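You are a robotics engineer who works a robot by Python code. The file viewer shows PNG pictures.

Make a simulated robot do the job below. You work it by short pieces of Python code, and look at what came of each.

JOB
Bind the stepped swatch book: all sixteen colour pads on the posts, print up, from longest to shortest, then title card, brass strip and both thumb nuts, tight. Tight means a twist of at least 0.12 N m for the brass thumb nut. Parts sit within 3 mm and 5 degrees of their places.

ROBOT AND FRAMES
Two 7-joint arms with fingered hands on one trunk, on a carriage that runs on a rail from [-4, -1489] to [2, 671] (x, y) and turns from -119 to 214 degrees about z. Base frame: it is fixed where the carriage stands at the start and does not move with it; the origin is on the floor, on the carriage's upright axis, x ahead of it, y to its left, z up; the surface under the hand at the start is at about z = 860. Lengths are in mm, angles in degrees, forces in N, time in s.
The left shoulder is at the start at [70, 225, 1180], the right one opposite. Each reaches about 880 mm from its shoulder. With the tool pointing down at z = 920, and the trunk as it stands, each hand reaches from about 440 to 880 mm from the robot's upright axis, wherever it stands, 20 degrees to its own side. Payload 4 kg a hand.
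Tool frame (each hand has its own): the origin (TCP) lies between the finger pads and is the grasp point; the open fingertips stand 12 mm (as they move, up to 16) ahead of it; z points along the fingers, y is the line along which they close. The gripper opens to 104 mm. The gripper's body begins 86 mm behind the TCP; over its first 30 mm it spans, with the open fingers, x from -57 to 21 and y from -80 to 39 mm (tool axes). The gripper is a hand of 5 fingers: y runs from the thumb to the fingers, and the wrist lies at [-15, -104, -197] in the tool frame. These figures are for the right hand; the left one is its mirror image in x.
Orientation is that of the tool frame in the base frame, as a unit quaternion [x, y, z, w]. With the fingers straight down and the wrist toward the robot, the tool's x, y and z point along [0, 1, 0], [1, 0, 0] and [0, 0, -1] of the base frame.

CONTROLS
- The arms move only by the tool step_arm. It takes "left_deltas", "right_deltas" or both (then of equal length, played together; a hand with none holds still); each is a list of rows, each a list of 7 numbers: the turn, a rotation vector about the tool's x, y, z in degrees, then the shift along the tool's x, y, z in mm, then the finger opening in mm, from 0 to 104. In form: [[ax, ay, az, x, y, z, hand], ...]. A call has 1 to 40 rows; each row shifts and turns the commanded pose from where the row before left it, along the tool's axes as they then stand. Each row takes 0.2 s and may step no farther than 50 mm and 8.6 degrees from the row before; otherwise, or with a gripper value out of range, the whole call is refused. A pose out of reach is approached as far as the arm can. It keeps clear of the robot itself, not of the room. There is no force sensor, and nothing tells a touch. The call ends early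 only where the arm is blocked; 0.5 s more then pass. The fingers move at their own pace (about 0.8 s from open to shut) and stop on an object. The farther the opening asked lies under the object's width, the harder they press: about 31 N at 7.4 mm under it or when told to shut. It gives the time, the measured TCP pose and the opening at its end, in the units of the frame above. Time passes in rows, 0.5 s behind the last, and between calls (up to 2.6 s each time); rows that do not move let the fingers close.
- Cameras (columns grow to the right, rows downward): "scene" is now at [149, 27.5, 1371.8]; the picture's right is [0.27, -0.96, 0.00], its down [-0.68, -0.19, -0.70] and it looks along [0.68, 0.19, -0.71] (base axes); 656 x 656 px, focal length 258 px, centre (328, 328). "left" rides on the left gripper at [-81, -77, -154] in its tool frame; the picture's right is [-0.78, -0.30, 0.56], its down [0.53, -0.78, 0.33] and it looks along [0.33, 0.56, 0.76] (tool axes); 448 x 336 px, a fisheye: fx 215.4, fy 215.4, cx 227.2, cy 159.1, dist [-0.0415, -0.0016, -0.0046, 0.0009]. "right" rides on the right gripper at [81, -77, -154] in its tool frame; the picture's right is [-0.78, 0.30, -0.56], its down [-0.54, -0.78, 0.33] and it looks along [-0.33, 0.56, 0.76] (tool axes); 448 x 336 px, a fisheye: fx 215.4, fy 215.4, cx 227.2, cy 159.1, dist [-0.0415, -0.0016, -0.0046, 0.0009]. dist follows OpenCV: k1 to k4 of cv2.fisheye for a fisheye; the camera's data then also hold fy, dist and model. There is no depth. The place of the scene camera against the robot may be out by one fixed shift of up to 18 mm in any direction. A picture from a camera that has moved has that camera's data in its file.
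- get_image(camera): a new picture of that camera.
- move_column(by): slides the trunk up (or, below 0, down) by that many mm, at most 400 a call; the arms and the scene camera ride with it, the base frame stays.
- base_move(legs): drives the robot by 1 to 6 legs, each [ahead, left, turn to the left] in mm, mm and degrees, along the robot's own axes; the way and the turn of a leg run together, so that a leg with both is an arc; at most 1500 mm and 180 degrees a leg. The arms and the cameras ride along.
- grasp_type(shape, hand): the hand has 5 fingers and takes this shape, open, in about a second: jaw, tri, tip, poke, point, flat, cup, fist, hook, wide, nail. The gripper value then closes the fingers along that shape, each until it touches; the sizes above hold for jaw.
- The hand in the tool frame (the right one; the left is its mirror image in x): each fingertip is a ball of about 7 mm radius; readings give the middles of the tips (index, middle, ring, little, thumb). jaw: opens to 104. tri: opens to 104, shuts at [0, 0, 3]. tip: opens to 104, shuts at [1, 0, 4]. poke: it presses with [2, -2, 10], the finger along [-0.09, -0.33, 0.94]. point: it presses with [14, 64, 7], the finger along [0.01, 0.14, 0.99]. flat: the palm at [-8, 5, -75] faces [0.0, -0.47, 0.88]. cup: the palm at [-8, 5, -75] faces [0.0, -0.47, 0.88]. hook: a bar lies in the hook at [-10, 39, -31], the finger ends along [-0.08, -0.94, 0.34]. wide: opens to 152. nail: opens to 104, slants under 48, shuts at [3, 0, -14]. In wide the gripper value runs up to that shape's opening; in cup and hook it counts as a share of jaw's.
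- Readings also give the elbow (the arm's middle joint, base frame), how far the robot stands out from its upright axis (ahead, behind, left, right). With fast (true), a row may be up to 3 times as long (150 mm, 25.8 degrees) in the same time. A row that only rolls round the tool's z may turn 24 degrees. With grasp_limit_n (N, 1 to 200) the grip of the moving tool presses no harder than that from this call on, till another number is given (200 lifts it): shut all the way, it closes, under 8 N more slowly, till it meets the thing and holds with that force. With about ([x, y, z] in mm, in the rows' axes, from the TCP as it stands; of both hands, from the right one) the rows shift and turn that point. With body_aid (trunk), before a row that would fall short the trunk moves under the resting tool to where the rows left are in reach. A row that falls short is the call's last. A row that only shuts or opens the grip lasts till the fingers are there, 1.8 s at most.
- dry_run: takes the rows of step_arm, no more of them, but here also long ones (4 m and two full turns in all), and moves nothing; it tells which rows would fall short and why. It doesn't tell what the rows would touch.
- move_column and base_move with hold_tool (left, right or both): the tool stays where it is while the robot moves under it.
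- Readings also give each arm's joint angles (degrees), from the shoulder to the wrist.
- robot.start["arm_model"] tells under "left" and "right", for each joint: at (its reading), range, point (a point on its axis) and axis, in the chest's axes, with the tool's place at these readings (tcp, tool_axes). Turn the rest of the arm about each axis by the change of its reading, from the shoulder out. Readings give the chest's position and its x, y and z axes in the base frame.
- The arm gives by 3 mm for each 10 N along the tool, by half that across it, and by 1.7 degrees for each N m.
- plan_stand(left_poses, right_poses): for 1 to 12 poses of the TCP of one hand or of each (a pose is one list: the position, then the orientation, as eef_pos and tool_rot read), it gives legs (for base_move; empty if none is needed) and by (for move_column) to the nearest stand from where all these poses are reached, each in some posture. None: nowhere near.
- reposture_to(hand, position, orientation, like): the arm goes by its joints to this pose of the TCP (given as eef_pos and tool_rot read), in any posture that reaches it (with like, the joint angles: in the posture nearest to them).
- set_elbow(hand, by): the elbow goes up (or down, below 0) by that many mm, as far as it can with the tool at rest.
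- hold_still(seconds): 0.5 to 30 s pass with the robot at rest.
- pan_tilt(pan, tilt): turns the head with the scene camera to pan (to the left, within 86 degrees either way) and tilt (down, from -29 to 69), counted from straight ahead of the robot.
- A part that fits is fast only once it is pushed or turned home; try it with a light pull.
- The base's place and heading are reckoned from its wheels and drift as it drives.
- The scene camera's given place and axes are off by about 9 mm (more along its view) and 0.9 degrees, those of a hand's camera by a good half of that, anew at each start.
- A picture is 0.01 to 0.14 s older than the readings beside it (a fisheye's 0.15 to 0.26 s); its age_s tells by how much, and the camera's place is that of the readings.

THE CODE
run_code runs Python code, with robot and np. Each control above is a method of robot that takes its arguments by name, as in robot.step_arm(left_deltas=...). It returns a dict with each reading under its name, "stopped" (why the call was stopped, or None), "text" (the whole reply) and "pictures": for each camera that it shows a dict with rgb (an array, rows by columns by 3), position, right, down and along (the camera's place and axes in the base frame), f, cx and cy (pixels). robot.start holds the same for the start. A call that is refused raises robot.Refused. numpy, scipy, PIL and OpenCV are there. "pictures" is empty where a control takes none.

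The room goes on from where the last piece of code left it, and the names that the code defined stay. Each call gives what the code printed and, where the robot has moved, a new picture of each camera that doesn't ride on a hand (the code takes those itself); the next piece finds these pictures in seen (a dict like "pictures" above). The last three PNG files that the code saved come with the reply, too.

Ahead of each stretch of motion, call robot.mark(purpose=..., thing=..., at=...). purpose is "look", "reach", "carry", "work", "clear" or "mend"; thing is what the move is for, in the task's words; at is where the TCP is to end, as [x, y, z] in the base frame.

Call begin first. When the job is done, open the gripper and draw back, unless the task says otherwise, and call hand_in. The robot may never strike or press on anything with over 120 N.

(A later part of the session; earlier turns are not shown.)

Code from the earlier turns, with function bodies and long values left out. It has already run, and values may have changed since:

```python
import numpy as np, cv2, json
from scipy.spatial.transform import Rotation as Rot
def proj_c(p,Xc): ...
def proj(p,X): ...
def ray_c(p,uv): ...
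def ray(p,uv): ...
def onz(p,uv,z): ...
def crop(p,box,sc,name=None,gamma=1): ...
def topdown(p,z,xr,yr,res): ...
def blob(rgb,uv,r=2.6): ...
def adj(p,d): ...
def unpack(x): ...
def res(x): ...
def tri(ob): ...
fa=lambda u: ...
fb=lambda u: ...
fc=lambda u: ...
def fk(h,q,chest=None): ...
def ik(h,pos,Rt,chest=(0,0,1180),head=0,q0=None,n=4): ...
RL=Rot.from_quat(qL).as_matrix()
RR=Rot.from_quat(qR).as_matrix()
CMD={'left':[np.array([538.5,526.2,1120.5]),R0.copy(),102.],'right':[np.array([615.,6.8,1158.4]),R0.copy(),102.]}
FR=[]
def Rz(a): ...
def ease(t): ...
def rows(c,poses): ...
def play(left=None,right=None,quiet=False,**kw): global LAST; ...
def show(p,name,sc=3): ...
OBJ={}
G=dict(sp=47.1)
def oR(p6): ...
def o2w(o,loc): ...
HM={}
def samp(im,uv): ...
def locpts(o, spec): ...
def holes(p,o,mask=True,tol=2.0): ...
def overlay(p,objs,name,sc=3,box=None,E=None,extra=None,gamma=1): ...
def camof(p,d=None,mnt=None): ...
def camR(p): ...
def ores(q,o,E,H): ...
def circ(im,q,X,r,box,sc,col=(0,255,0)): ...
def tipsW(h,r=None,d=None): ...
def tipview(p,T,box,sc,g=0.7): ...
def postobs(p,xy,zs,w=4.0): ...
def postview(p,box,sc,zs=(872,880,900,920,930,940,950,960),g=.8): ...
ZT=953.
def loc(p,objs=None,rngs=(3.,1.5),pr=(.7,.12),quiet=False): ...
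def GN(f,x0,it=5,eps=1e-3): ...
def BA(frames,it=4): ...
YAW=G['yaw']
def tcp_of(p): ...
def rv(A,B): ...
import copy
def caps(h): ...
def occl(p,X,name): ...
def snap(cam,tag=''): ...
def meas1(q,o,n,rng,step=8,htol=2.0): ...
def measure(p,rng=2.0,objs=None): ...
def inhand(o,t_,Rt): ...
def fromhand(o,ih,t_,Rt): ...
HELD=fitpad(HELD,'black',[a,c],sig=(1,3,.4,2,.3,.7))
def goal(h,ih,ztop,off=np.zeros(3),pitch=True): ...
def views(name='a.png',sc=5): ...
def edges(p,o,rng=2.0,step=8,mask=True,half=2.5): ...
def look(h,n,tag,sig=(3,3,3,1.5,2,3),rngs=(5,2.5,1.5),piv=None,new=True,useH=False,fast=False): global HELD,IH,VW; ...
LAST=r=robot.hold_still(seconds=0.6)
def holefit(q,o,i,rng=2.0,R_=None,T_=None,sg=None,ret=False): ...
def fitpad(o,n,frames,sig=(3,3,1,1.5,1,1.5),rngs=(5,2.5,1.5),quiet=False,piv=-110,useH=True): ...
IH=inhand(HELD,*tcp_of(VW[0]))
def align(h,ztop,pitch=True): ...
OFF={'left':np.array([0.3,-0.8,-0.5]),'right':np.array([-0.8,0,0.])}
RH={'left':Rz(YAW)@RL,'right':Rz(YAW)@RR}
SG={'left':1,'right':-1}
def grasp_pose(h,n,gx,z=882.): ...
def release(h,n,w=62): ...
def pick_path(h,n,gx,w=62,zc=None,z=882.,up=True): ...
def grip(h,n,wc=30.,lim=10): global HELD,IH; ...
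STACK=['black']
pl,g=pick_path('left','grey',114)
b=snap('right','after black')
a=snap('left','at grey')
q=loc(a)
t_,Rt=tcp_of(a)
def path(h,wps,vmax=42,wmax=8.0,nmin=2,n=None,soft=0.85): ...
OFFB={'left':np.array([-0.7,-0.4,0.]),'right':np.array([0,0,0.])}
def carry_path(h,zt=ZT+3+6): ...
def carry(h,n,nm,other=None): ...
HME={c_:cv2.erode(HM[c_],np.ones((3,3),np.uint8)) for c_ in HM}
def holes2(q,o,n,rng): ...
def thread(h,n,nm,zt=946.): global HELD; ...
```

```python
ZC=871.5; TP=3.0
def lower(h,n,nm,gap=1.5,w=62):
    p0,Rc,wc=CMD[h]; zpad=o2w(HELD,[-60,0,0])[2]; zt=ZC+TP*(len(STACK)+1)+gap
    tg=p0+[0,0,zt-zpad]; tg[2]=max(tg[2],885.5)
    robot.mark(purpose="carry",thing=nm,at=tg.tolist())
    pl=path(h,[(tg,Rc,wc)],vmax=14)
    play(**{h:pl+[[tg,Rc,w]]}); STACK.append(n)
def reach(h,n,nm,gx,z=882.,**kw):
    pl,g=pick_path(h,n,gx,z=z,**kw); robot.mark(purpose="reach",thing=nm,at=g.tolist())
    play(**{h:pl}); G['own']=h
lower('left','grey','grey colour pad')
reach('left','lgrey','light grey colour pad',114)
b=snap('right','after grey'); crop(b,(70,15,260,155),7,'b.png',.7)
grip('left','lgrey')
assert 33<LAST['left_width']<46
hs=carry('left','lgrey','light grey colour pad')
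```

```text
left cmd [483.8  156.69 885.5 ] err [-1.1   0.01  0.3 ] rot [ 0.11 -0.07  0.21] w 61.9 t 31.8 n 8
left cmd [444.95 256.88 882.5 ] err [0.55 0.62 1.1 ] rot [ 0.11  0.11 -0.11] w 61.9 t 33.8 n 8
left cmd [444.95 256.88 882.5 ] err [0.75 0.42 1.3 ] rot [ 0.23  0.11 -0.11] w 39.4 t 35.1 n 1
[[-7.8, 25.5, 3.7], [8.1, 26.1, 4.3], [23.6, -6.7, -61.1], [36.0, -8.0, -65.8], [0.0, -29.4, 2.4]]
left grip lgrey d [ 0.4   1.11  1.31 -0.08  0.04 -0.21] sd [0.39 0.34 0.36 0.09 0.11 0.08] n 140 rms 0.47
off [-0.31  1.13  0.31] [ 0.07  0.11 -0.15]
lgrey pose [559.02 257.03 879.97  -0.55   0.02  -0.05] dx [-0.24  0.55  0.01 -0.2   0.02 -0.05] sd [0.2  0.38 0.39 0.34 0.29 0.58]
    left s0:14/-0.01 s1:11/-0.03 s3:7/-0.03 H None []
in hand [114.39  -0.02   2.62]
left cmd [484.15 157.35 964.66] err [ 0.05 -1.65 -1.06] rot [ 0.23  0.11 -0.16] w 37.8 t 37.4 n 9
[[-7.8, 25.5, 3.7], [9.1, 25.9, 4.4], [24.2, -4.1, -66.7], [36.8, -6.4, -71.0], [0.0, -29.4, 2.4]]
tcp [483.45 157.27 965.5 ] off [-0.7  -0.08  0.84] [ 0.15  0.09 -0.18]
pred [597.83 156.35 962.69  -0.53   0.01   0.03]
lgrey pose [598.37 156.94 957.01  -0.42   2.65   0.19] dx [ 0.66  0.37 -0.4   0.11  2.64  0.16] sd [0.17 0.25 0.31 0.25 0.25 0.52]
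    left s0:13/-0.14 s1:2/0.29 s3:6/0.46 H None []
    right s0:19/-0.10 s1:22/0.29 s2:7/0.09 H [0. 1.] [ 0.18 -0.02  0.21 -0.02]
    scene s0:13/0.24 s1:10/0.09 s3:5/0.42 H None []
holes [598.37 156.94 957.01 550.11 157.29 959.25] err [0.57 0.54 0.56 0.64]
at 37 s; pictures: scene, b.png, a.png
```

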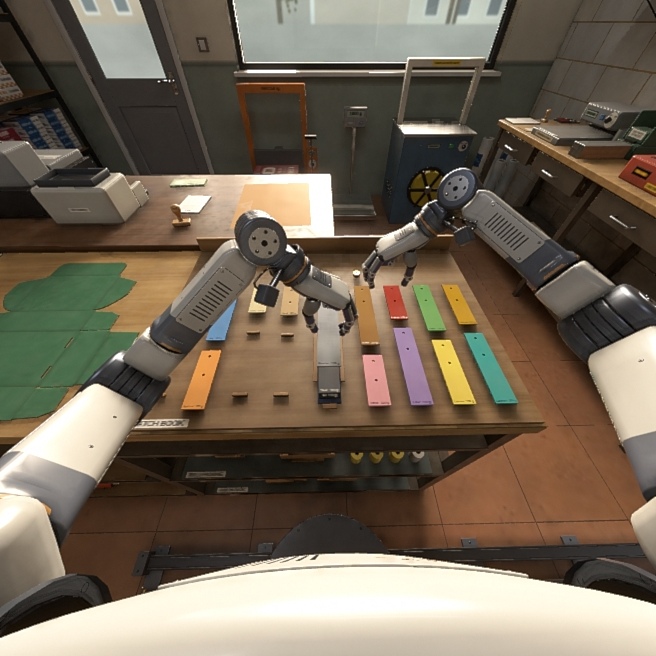

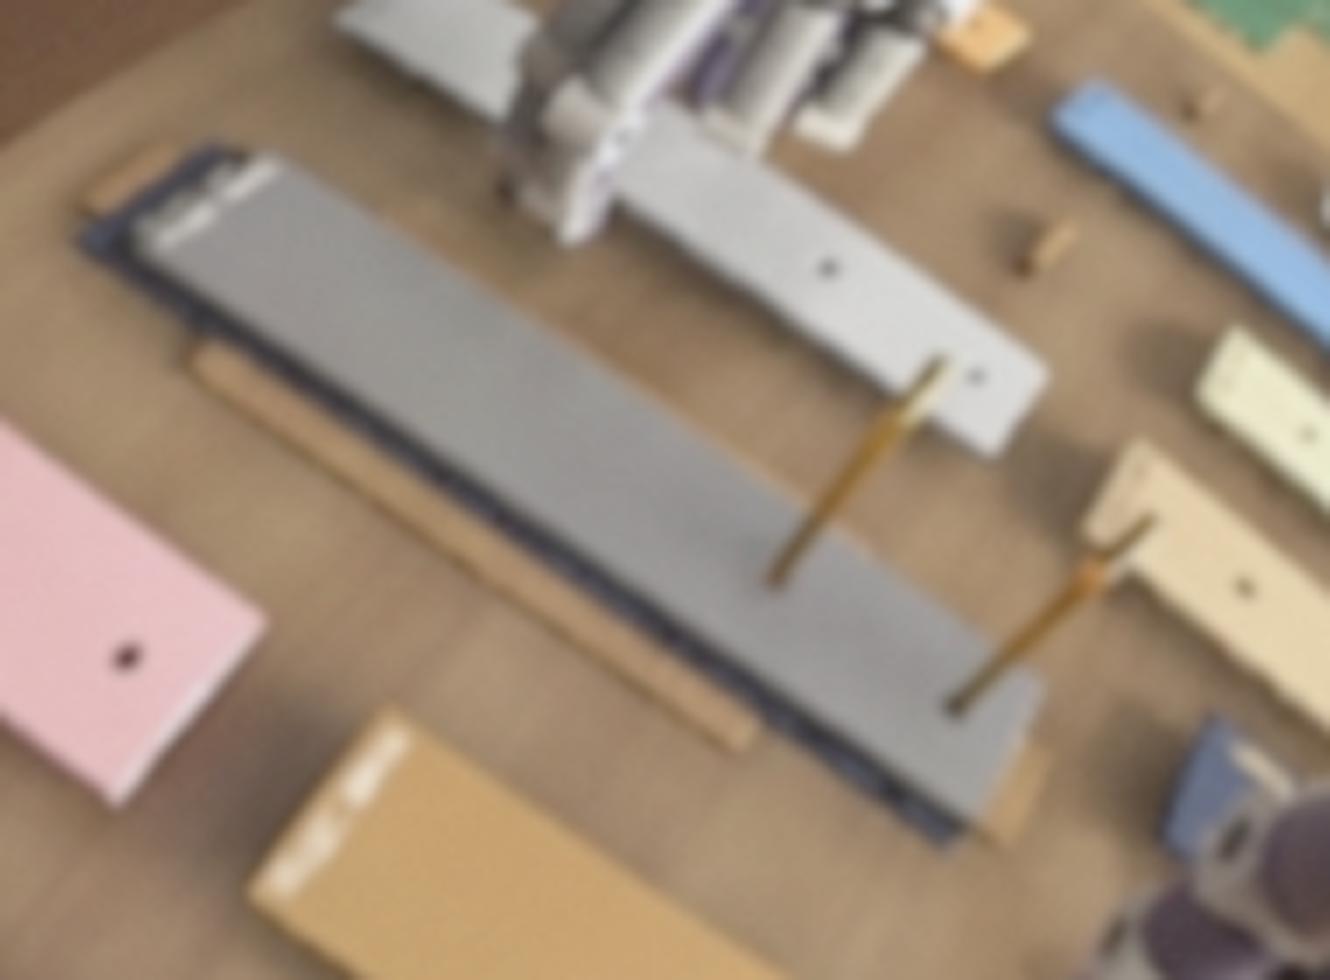

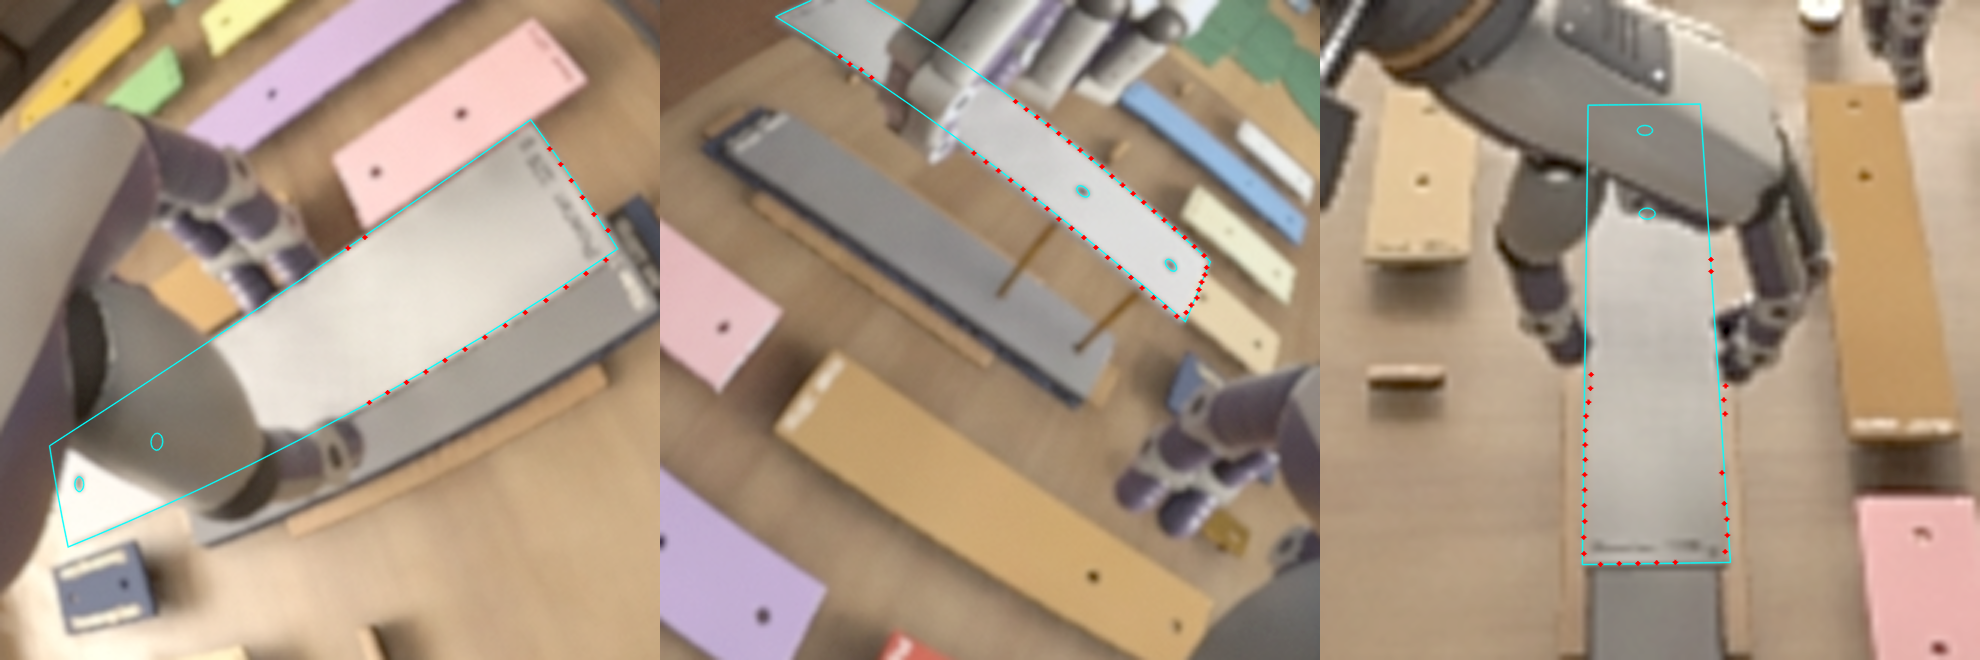

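```python
hs=thread('left','lgrey','light grey colour pad')
def getf(cam,tag,k=0): return [p for p in FR if p['cam']==cam and p['tag']==tag][k]
def intool(p,t_,Rt):
    q=dict(camof(p)); q['position']=Rt.T@(q['position']-t_); q['R']=q['R']@Rt; q['right'],q['down'],q['along']=q['R']; return q
f1=intool(getf('right','down'),*tcp_of(getf('left','down')))
f2=intool(getf('right','tips'),*tcp_of(getf('left','tips')))
pg=getf('right','after grey'); loc(pg,quiet=True); f3=intool(pg,*tcp_of(getf('left','grip lgrey')))
for nm,u1,u2,u3 in[('ring',(645,432),(385,138),(730,138)),('little',(755,418),(560,130),(825,132)),('ring far',(680,455),(440,165),(755,150)),('little far',(790,432),(615,150),(850,140))]:
    print(nm,tri([(f1,np.array(u1)/7+[69.5,14.5]),(f2,np.array(u2)/9+[139.5,24.5]),(f3,np.array(u3)/7+[69.5,14.5])]))
```

```text
corr [-0.81 -0.7  -4.22] [-0.02 -2.65  0.07]
left cmd [483.34 156.65 948.32] err [-1.14 -1.25 -0.12] rot [0.13 0.25 0.  ] w 37.7 t 38.6 n 6
tcp [482.64 156.3  951.74] off [-0.7  -0.35  3.42] [ 0.21  0.15 -0.15]
pred [597.83 156.15 948.46  -0.33   0.06   0.24]
lgrey pose [597.79 156.27 949.3   -0.33  -0.4    0.26] dx [-0.04  0.12 -0.09 -0.   -0.46  0.02] sd [0.25 0.27 0.25 0.27 0.22 0.48]
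    left s0:13/0.44 s1:10/0.16 s3:4/0.51 H None []
    right s0:25/0.00 s1:25/0.29 s2:7/0.25 s3:3/-0.22 H None []
    scene s0:13/0.40 s1:8/0.50 s3:7/-1.00 H None []
holes [597.79 156.27 949.3  549.48 156.55 948.96] err [-0.01 -0.13 -0.07 -0.1 ]
ring (array([ 29.89,  17.67, -27.21]), [array([-0.5, -0.1]), array([-0.5,  0.9]), array([ 0.7, -0.5])])
little (array([ 46.47,   7.96, -36.79]), [array([0.2, 0.1]), array([-0.4,  0.4]), array([ 0.1, -0.4])])
ring far (array([ 38.39,  22.07, -31.48]), [array([-0.8, -0.1]), array([-0.5,  0.8]), array([ 0.9, -0.4])])
little far (array([ 53.49,   9.59, -40.04]), [array([0. , 0.1]), array([-0.5,  0.2]), array([ 0.3, -0.2])])
at 39 s; pictures: scene, a.png, b.png
```

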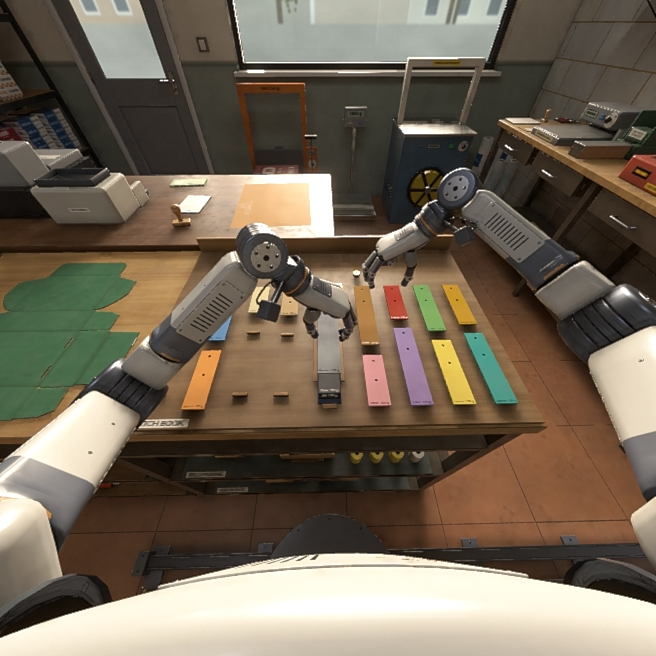

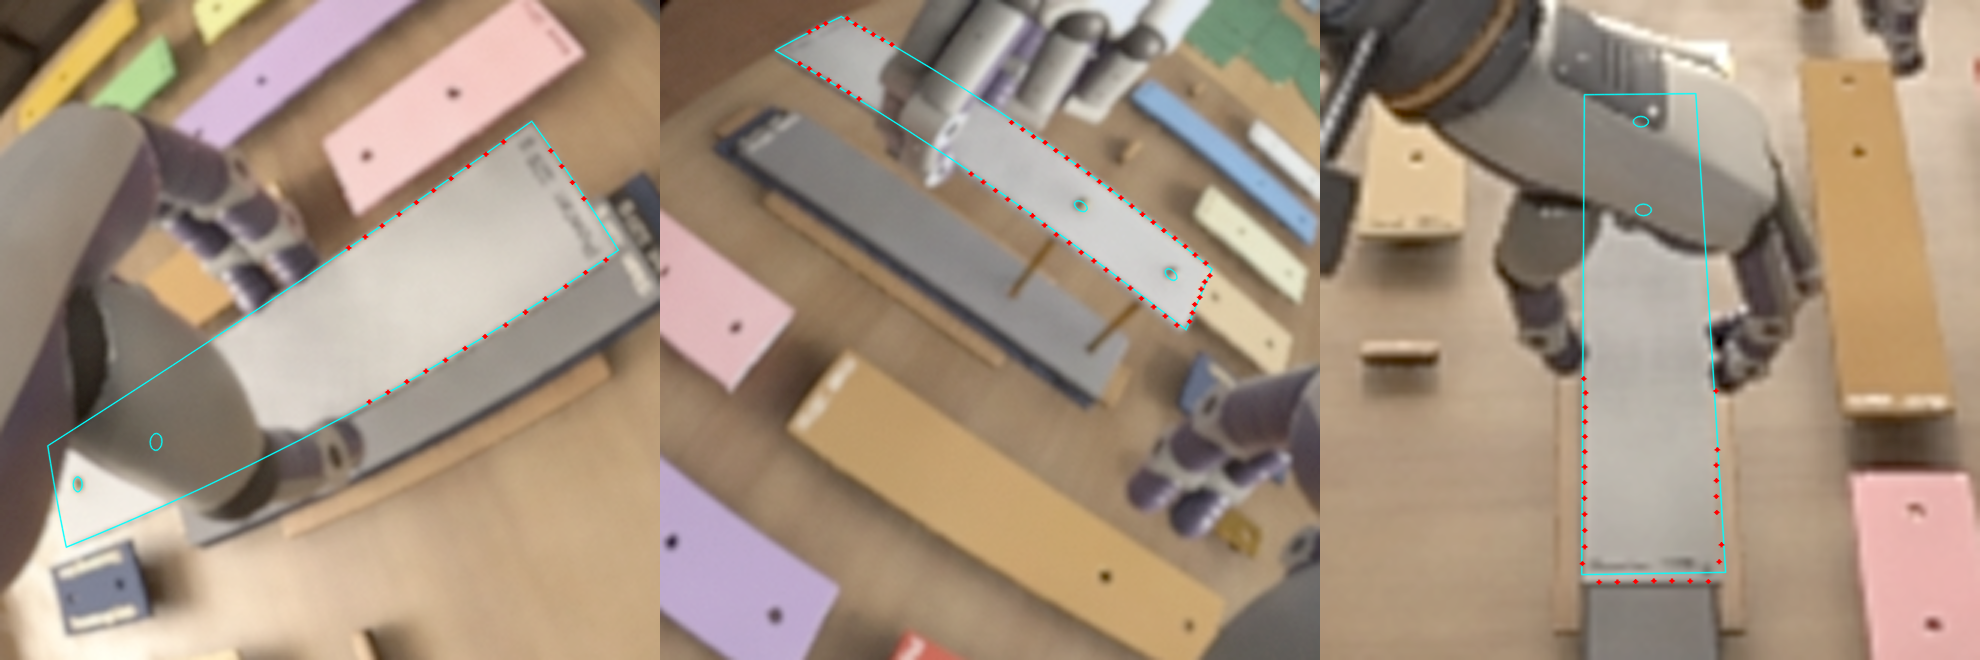

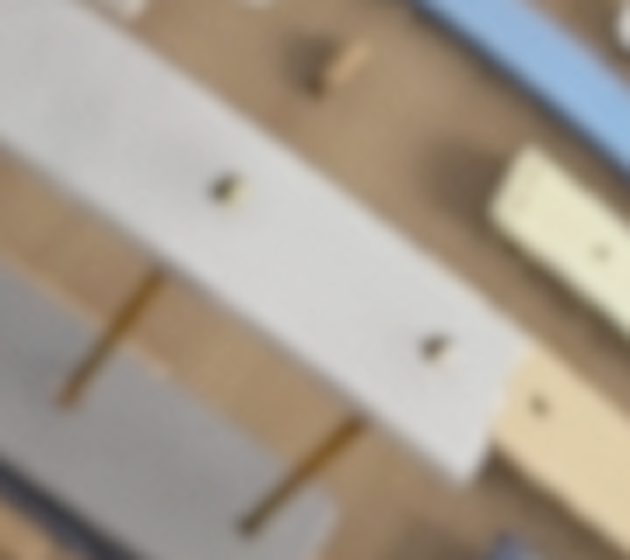

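```python
def lower(h,n,nm,gap=1.5,w=62):
    p0,Rc,wc=CMD[h]; t_,Rt=tcp_of(VW[0]); zpad=o2w(HELD,[-40,0,0])[2]-(t_[2]-p0[2])+0.0; zt=ZC+TP*(len(STACK)+1)+gap
    tg=p0+[0,0,zt-zpad]; tg[2]=max(tg[2],885.5)
    robot.mark(purpose="carry",thing=nm,at=tg.tolist())
    pl=path(h,[(tg,Rc,wc)],vmax=14)
    play(**{h:pl+[[tg,Rc,w]]}); STACK.append(n)
lower('left','lgrey','light grey colour pad')
WAIT={'left':np.array([625,303,965.]),'right':np.array([625,10,965.])}
p0,Rc,w=CMD['left']
pl=path('left',[(p0+[0,2,22],Rc,62),(p0+[3,45,55],RH['left'],62),(p0+[55,115,80],RH['left'],62),(WAIT['left'],RH['left'],62)],vmax=32)
g=grasp_pose('right','tan',109)
pr=path('right',[(g+[8,-10,45],RH['right'],62),(g+[0,-1,18],RH['right'],62),(g,RH['right'],62)],n=len(pl))
robot.mark(purpose="reach",thing="tan colour pad",at=g.tolist())
play(left=pl,right=pr+[pr[-1]]*2); G['own']='right'
a=snap('right','at tan'); q=loc(a); t_,Rt=tcp_of(a); print(t_-g, rv(Rt,CMD['right'][1])); T=tipsW('right',d=a['d']); print(T); overlay(q,OBJ.values(),'a.png',extra=T[[0,1,4]])
b=snap('left','wait'); q=loc(b); overlay(q,OBJ.values(),'b.png');
```

```text
left cmd [483.34 156.65 885.5 ] err [-4.54 -2.65 11.  ] rot [-1.25 -1.59 -0.14] w 60.5 t 41.7 n 9
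left cmd [625. 303. 965.] err [-0.9 -0.4  0. ] rot [ 0.11 -0.    0.12] w 61.6 t 44.9 n 14
right cmd [590.16  57.7  882.  ] err [-0.36 -0.6  -0.6 ] rot [0.11 0.11 0.12] w 62.4 t 44.9 n 14
right at tan d [-0.6   0.39 -1.42 -0.1   0.03  0.06] sd [0.11 0.06 0.13 0.05 0.06 0.03] n 189 rms 0.44
[-1.69 -0.39 -1.07] [0.15 0.09 0.23]
[[580.09  95.61 875.81]
 [597.9   95.36 876.06]
 [614.61  50.   936.11]
 [625.63  49.27 942.38]
 [589.18  18.49 876.87]]
left wait d [ 0.84 -1.11  0.75  0.04 -0.04 -0.16] sd [0.17 0.16 0.2  0.05 0.07 0.03] n 278 rms 0.36
at 45 s; pictures: scene, a.png, b.png
```

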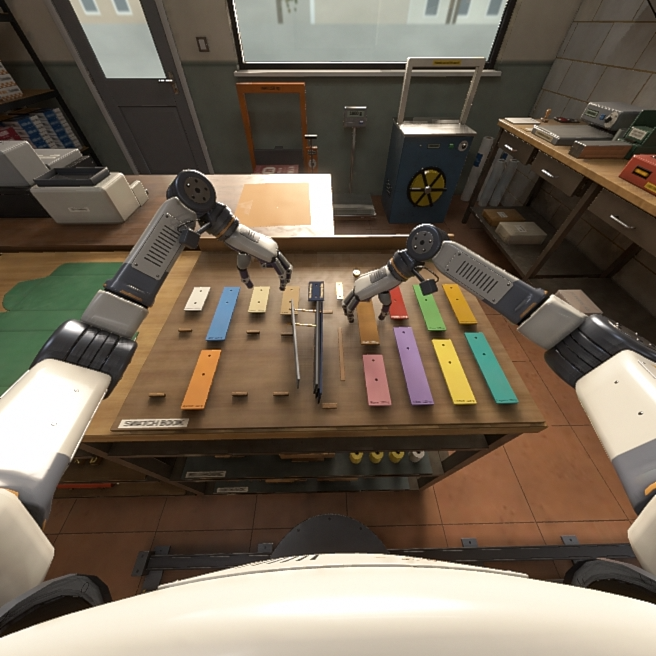

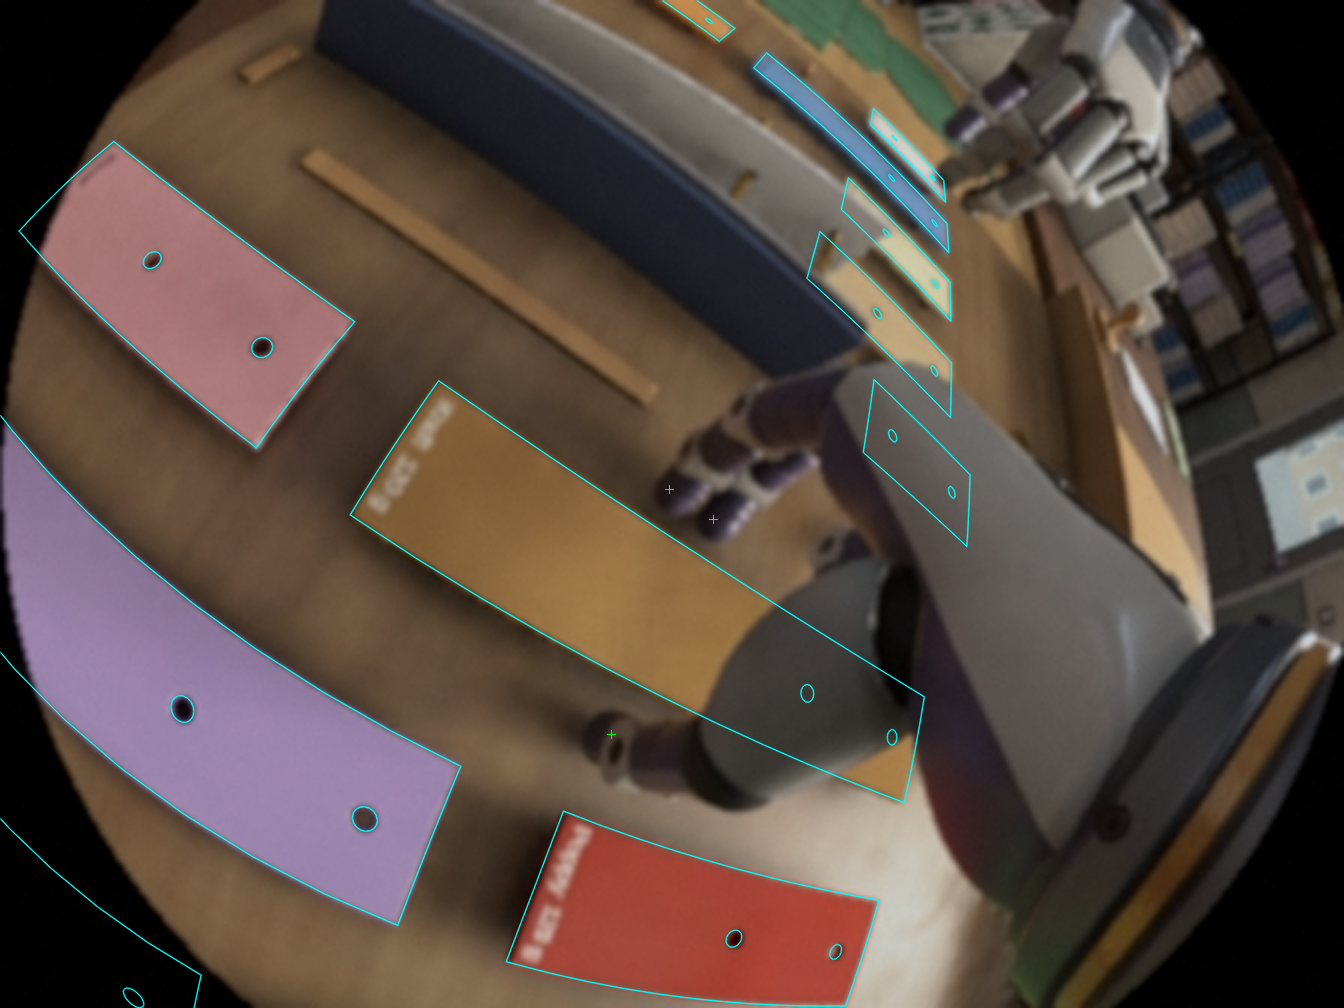

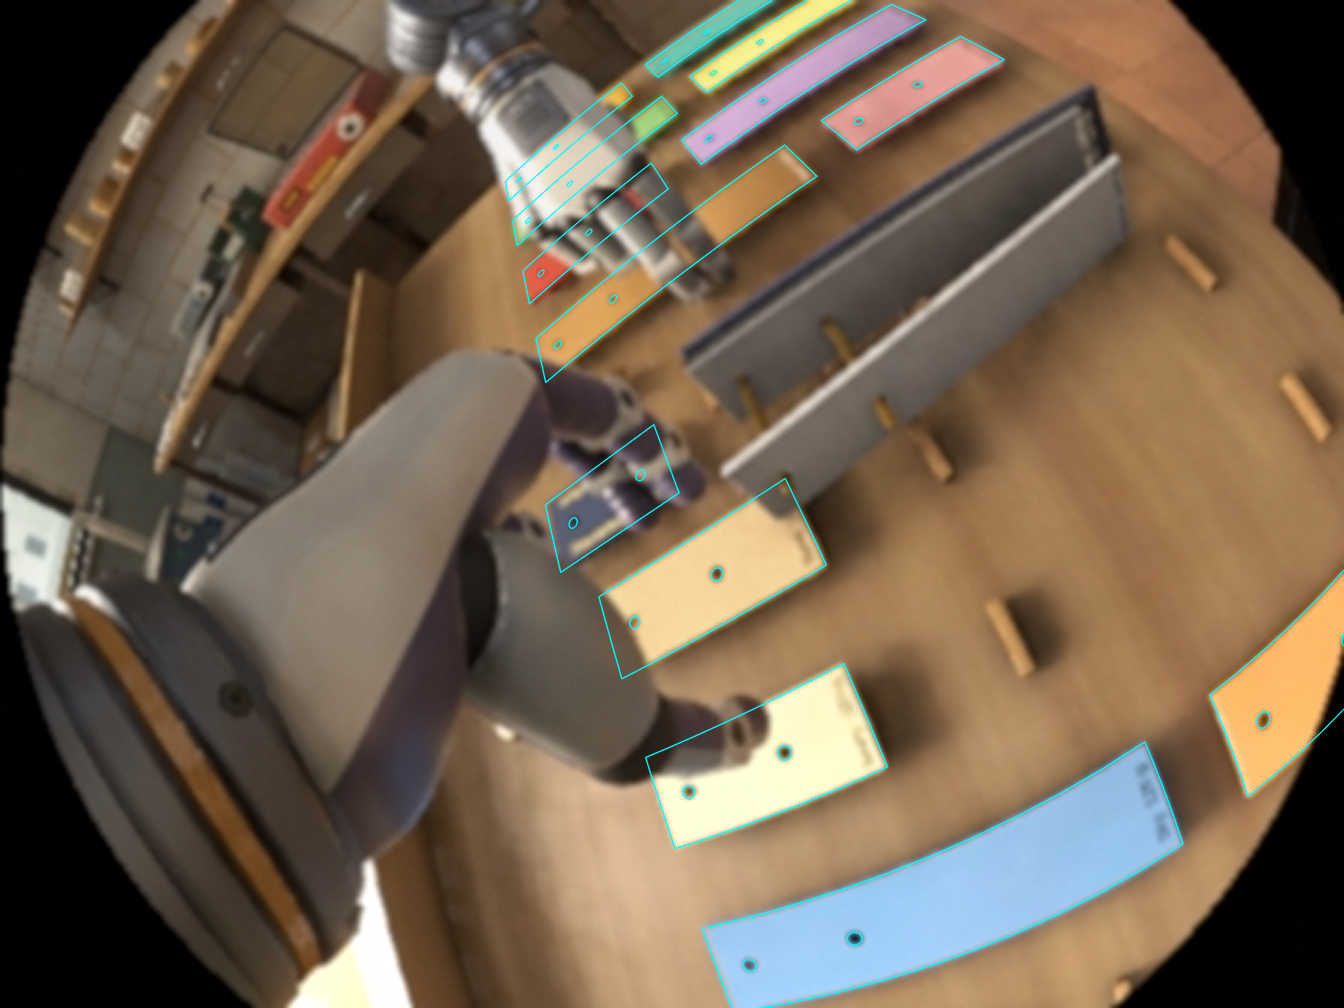

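```python
c=snap('scene','tipped'); loc(c)
crop(c,(270,270,370,420),9,'a.png',.75)
crop(b,(205,15,420,190),6,'b.png',.7)
crop(a,(70,0,320,150),5,'c.png',.6);
TIP=[a,b,c]
```

```text
scene tipped d [-0.2  -0.15  0.16  0.02  0.02 -0.02] sd [0.39 0.42 0.33 0.03 0.04 0.03] n 595 rms 0.25
at 45 s; pictures: a.png, b.png, c.png
```

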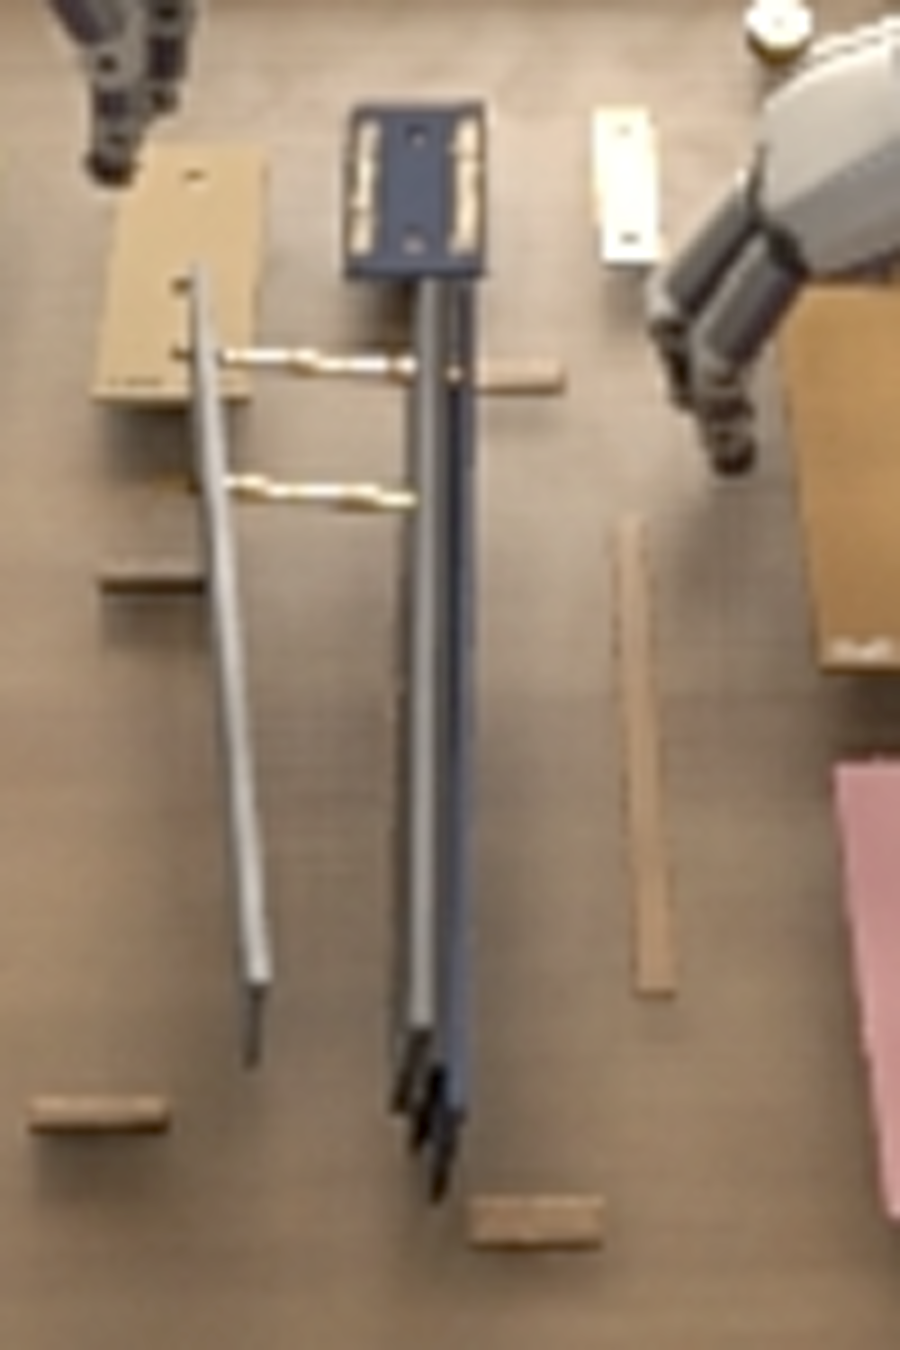

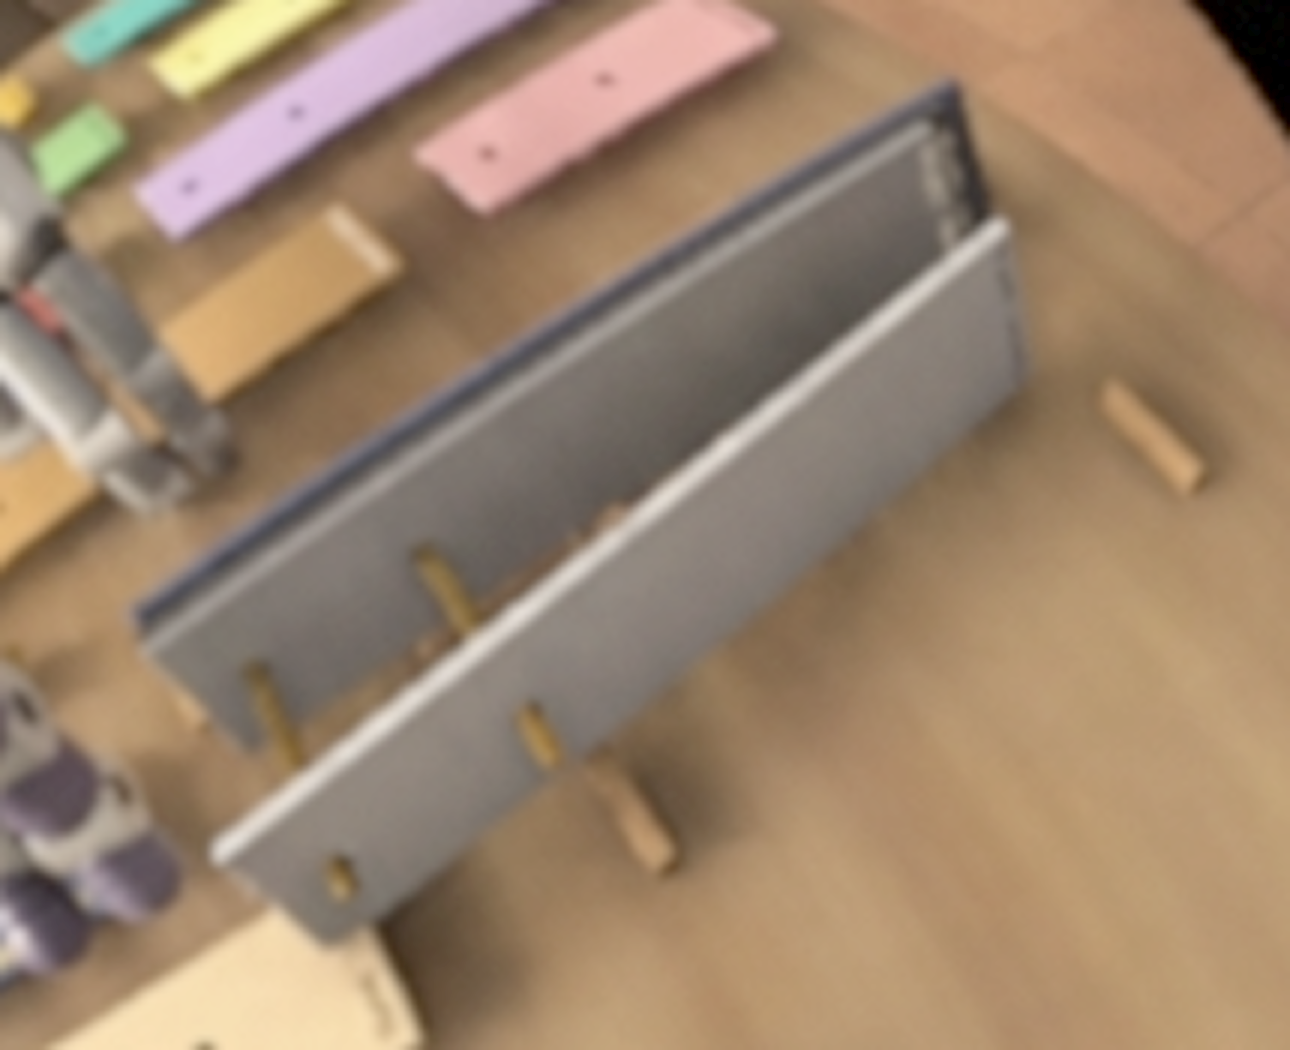

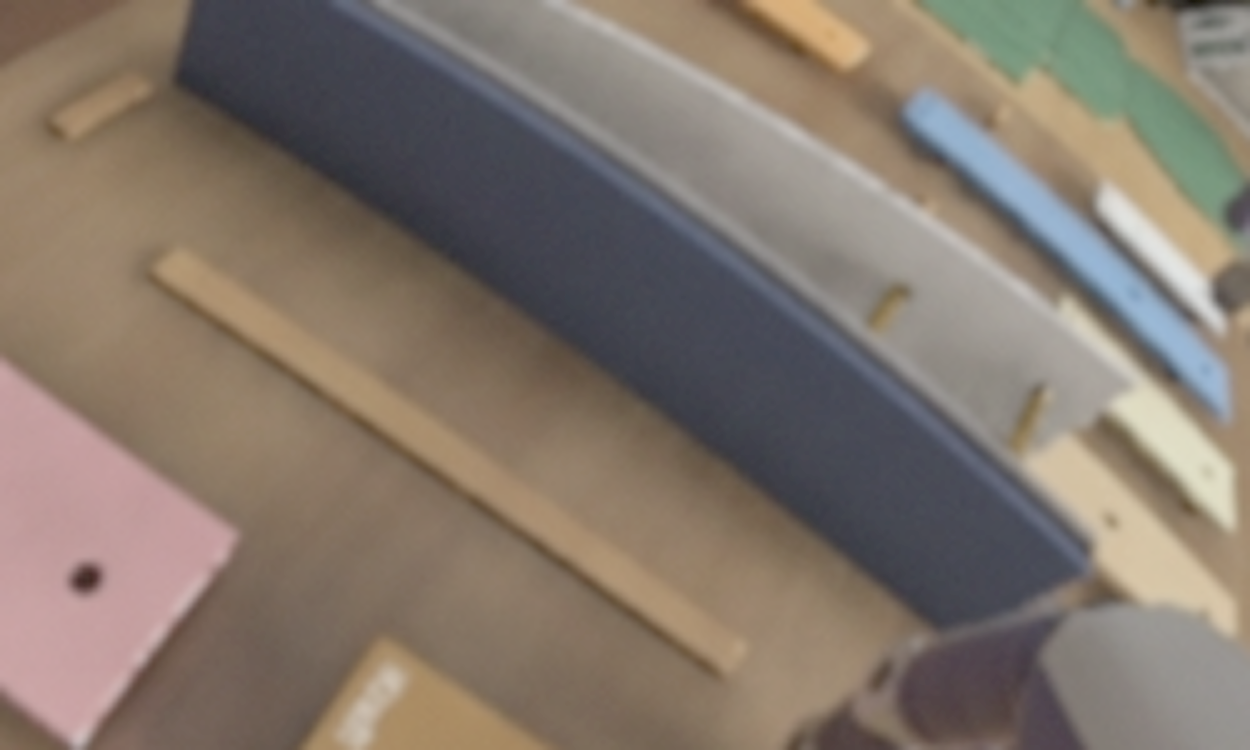

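```python
qa,qb,qc=camof(a),camof(b),camof(c)
S_=lambda u:np.array(u)/9+[269.5,269.5]
L_=lambda u:np.array(u)/6+[204.5,14.5]
R_=lambda u:np.array(u)/5+[69.5,-.5]
def T3(s_=None,l_=None,r_=None):
    return tri([(q,f(u)) for q,f,u in((qc,S_,s_),(qb,L_,l_),(qa,R_,r_)) if u is not None])
for nm,k in {'cover top far':((466,283),(133,612),(1092,566)),'cover top near':((460,1112),(955,83),None),'cover bot near':((438,1198),None,(177,78)),
 'grey top far':((428,283),(147,650),None),'grey top near':((421,1030),(930,122),None),
 'lg top far':((197,265),(216,857),(1133,382)),'lg top near':((258,982),(1000,224),None),'lg bot near':((252,1066),(1028,378),None),
 'far post at lg':((212,356),None,(1045,390)),'near post at lg':((222,483),None,(900,292)),'far post at grey':((414,368),(256,672),None),'near post at grey':((414,499),(426,555),None),
 'far tip':((172,353),(345,893),None),'near tip':((160,480),(553,760),None),
 'railR near in':((640,992),None,(180,248)),'railR near out':((676,992),None,(153,268)),'railR far in':((616,517),None,(747,645)),'railR far out':((643,517),None,(728,672)),
 'stop near R in':((603,1199),None,(65,135)),'stop near L in':((472,1199),None,(152,90)),'rest top R':((168,1103),(1112,385),None),'rest top L':((32,1103),(1203,462),None)}.items():
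    print(nm,*T3(*k))
```

```text
cover top far [612.29 169.99 916.88] [array([ 0.2, -0.1]), array([-0.2,  0.3]), array([-0.3, -0.4])]
cover top near [363.89 174.36 914.48] [array([ 0., -0.]), array([0., 0.])]
cover bot near [364.58 180.19 870.  ] [array([0., 0.]), array([ 0.1, -0. ])]
grey top far [613.08 181.12 915.99] [array([-0. ,  0.1]), array([-0.1, -0. ])]
grey top near [382.61 182.51 915.81] [array([ 0.1, -0.1]), array([0.1, 0. ])]
lg top far [613.69 244.48 924.38] [array([ 0.1, -0.1]), array([ 1. , -0.1]), array([0.6, 0.3])]
lg top near [396.04 218.07 914.65] [array([ 0.2, -0.2]), array([0.3, 0.1])]
lg bot near [398.13 224.38 869.74] [array([-0.3,  0.2]), array([-0.4, -0.2])]
far post at lg [598.49 241.72 904.17] [array([-0. , -0.2]), array([-0.3, -0. ])]
near post at lg [552.04 236.27 901.26] [array([0.1, 0.4]), array([ 0.8, -0. ])]
far post at grey [598.81 186.28 895.37] [array([-0.3,  0.4]), array([-0.9, -0.2])]
near post at grey [551.04 186.18 894.35] [array([-0.3,  0.4]), array([-0.8, -0.3])]
far tip [600.65 253.16 902.73] [array([-0.,  0.]), array([-0.1, -0. ])]
near tip [552.55 253.45 902.91] [array([-0.2,  0.3]), array([-0.7, -0.2])]
railR near in [414.62 131.68 871.56] [array([-0., -0.]), array([-0.1,  0. ])]
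railR near out [414.45 123.12 871.58] [array([-0.1, -0. ]), array([-0.1,  0. ])]
railR far in [563.47 129.81 872.54] [array([-0.1, -0.1]), array([-0.4,  0. ])]
railR far out [562.93 121.97 872.06] [array([0. , 0.1]), array([ 0.2, -0. ])]
stop near R in [362.7  142.71 870.99] [array([0.2, 0.1]), array([ 0.3, -0.1])]
stop near L in [363.92 172.2  869.81] [array([0.2, 0.2]), array([ 0.4, -0.1])]
rest top R [385.73 242.81 876.4 ] [array([-0.5,  0.3]), array([-0.7, -0.3])]
rest top L [384.99 273.38 879.64] [array([-0.5,  0.3]), array([-0.7, -0.3])]
at 45 s; pictures: none, as the robot has not moved
```

```python
_play0=play
class Off(Exception): pass
def play(left=None,right=None,tol=3.5,**kw):
    r=_play0(left=left,right=right,**kw)
    for h,x in(('left',left),('right',right)):
        if x is not None:
            e=np.linalg.norm(np.array(r[h+'_eef_pos'])-CMD[h][0]); er=np.linalg.norm(rv(Rot.from_quat(r[h+'_tool_rot']).as_matrix(),CMD[h][1]))
            if e>tol or er>tol*.4 or r['stopped']: raise Off('%s is off by %.1f mm, %.1f deg'%(h,e,er))
    return r
def Rx(a): return Rot.from_euler('x',a,degrees=True).as_matrix()
OFF['right']=np.array([-1.2,-0.3,-0.5])
RM=Rx(6.7)@RH['right']; ey=RM[:,1]; ez=RM[:,2]
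TH0=np.array([575.4,164.7,892.3])   # thumb ball when it touches the cover's back on the posts' line
def pinch(w,back=0.): return TH0-ey*back+ey*(w+15.5)/2-ez*3.3-OFF['right']
g=pinch(88,7); print(g)
p0=CMD['right'][0]
pr=path('right',[(p0+[0,0,25],RH['right'],62),(p0+[-5,25,66],RH['right'],70),(g+[0,-45,52],RM,86),(g-ez*38,RM,88)],vmax=30)
pl=path('left',[([638,345,965],RH['left'],62)],n=7)
print(robot.dry_run(left_deltas=rows(CMD['left'],pl+[pl[-1]]*(len(pr)-len(pl))),right_deltas=rows(CMD['right'],pr))['text'])
robot.mark(purpose="mend",thing="tipped swatch book",at=(g-ez*38).tolist())
play(left=pl,right=pr+[pr[-1]]*2)
def three(tag,objs=None):
    v=[snap('right',tag),snap('left',tag),snap('scene',tag)]
    for p in v: loc(p,objs=objs,pr=(1.,.2))
    return v
a,b,c=three('over posts',[n for n in OBJ if n not in('sand','title')]); t_,Rt=tcp_of(a); print(t_-CMD['right'][0],rv(Rt,RM))
show(a,'a.png'); show(b,'b.png'); crop(c,(250,230,410,420),6,'c.png',.75);
```

```text
[576.87 209.06 901.3 ]
every row is in reach
left fingertips at the last pose, as now bent (base frame): [[628.0, 306.0, 961.0], [646.0, 306.0, 962.0], [662.0, 351.0, 1020.0], [673.0, 353.0, 1027.0], [637.0, 383.0, 962.0]]
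right fingertips at the last pose, as now bent (base frame): [[569.0, 243.0, 940.0], [587.0, 243.0, 940.0], [602.0, 191.0, 994.0], [613.0, 189.0, 1000.0], [577.0, 166.0, 932.0]]
left cmd [638. 345. 965.] err [-0.1 -0.9  0. ] rot [ 0.11 -0.    0.12] w 61.6 t 47.5 n 12
right cmd [576.87 204.63 939.04] err [-0.47  0.67 -0.94] rot [-0.28 -0.02  0.01] w 88.3 t 47.5 n 12
right over posts d [ 0.83  1.64 -2.34 -0.17 -0.03 -0.16] sd [0.64 0.44 0.56 0.14 0.1  0.13] n 111 rms 0.42
left over posts d [ 0.56  0.17  0.57  0.08 -0.02 -0.01] sd [0.23 0.13 0.25 0.07 0.1  0.04] n 213 rms 0.38
scene over posts d [-0.53 -0.12 -0.09  0.02 -0.01 -0.03] sd [0.47 0.51 0.38 0.04 0.05 0.03] n 575 rms 0.26
[-1.96  0.26 -0.72] [-0.27  0.01  0.02]
at 48 s; pictures: scene, a.png, b.png, c.png
```

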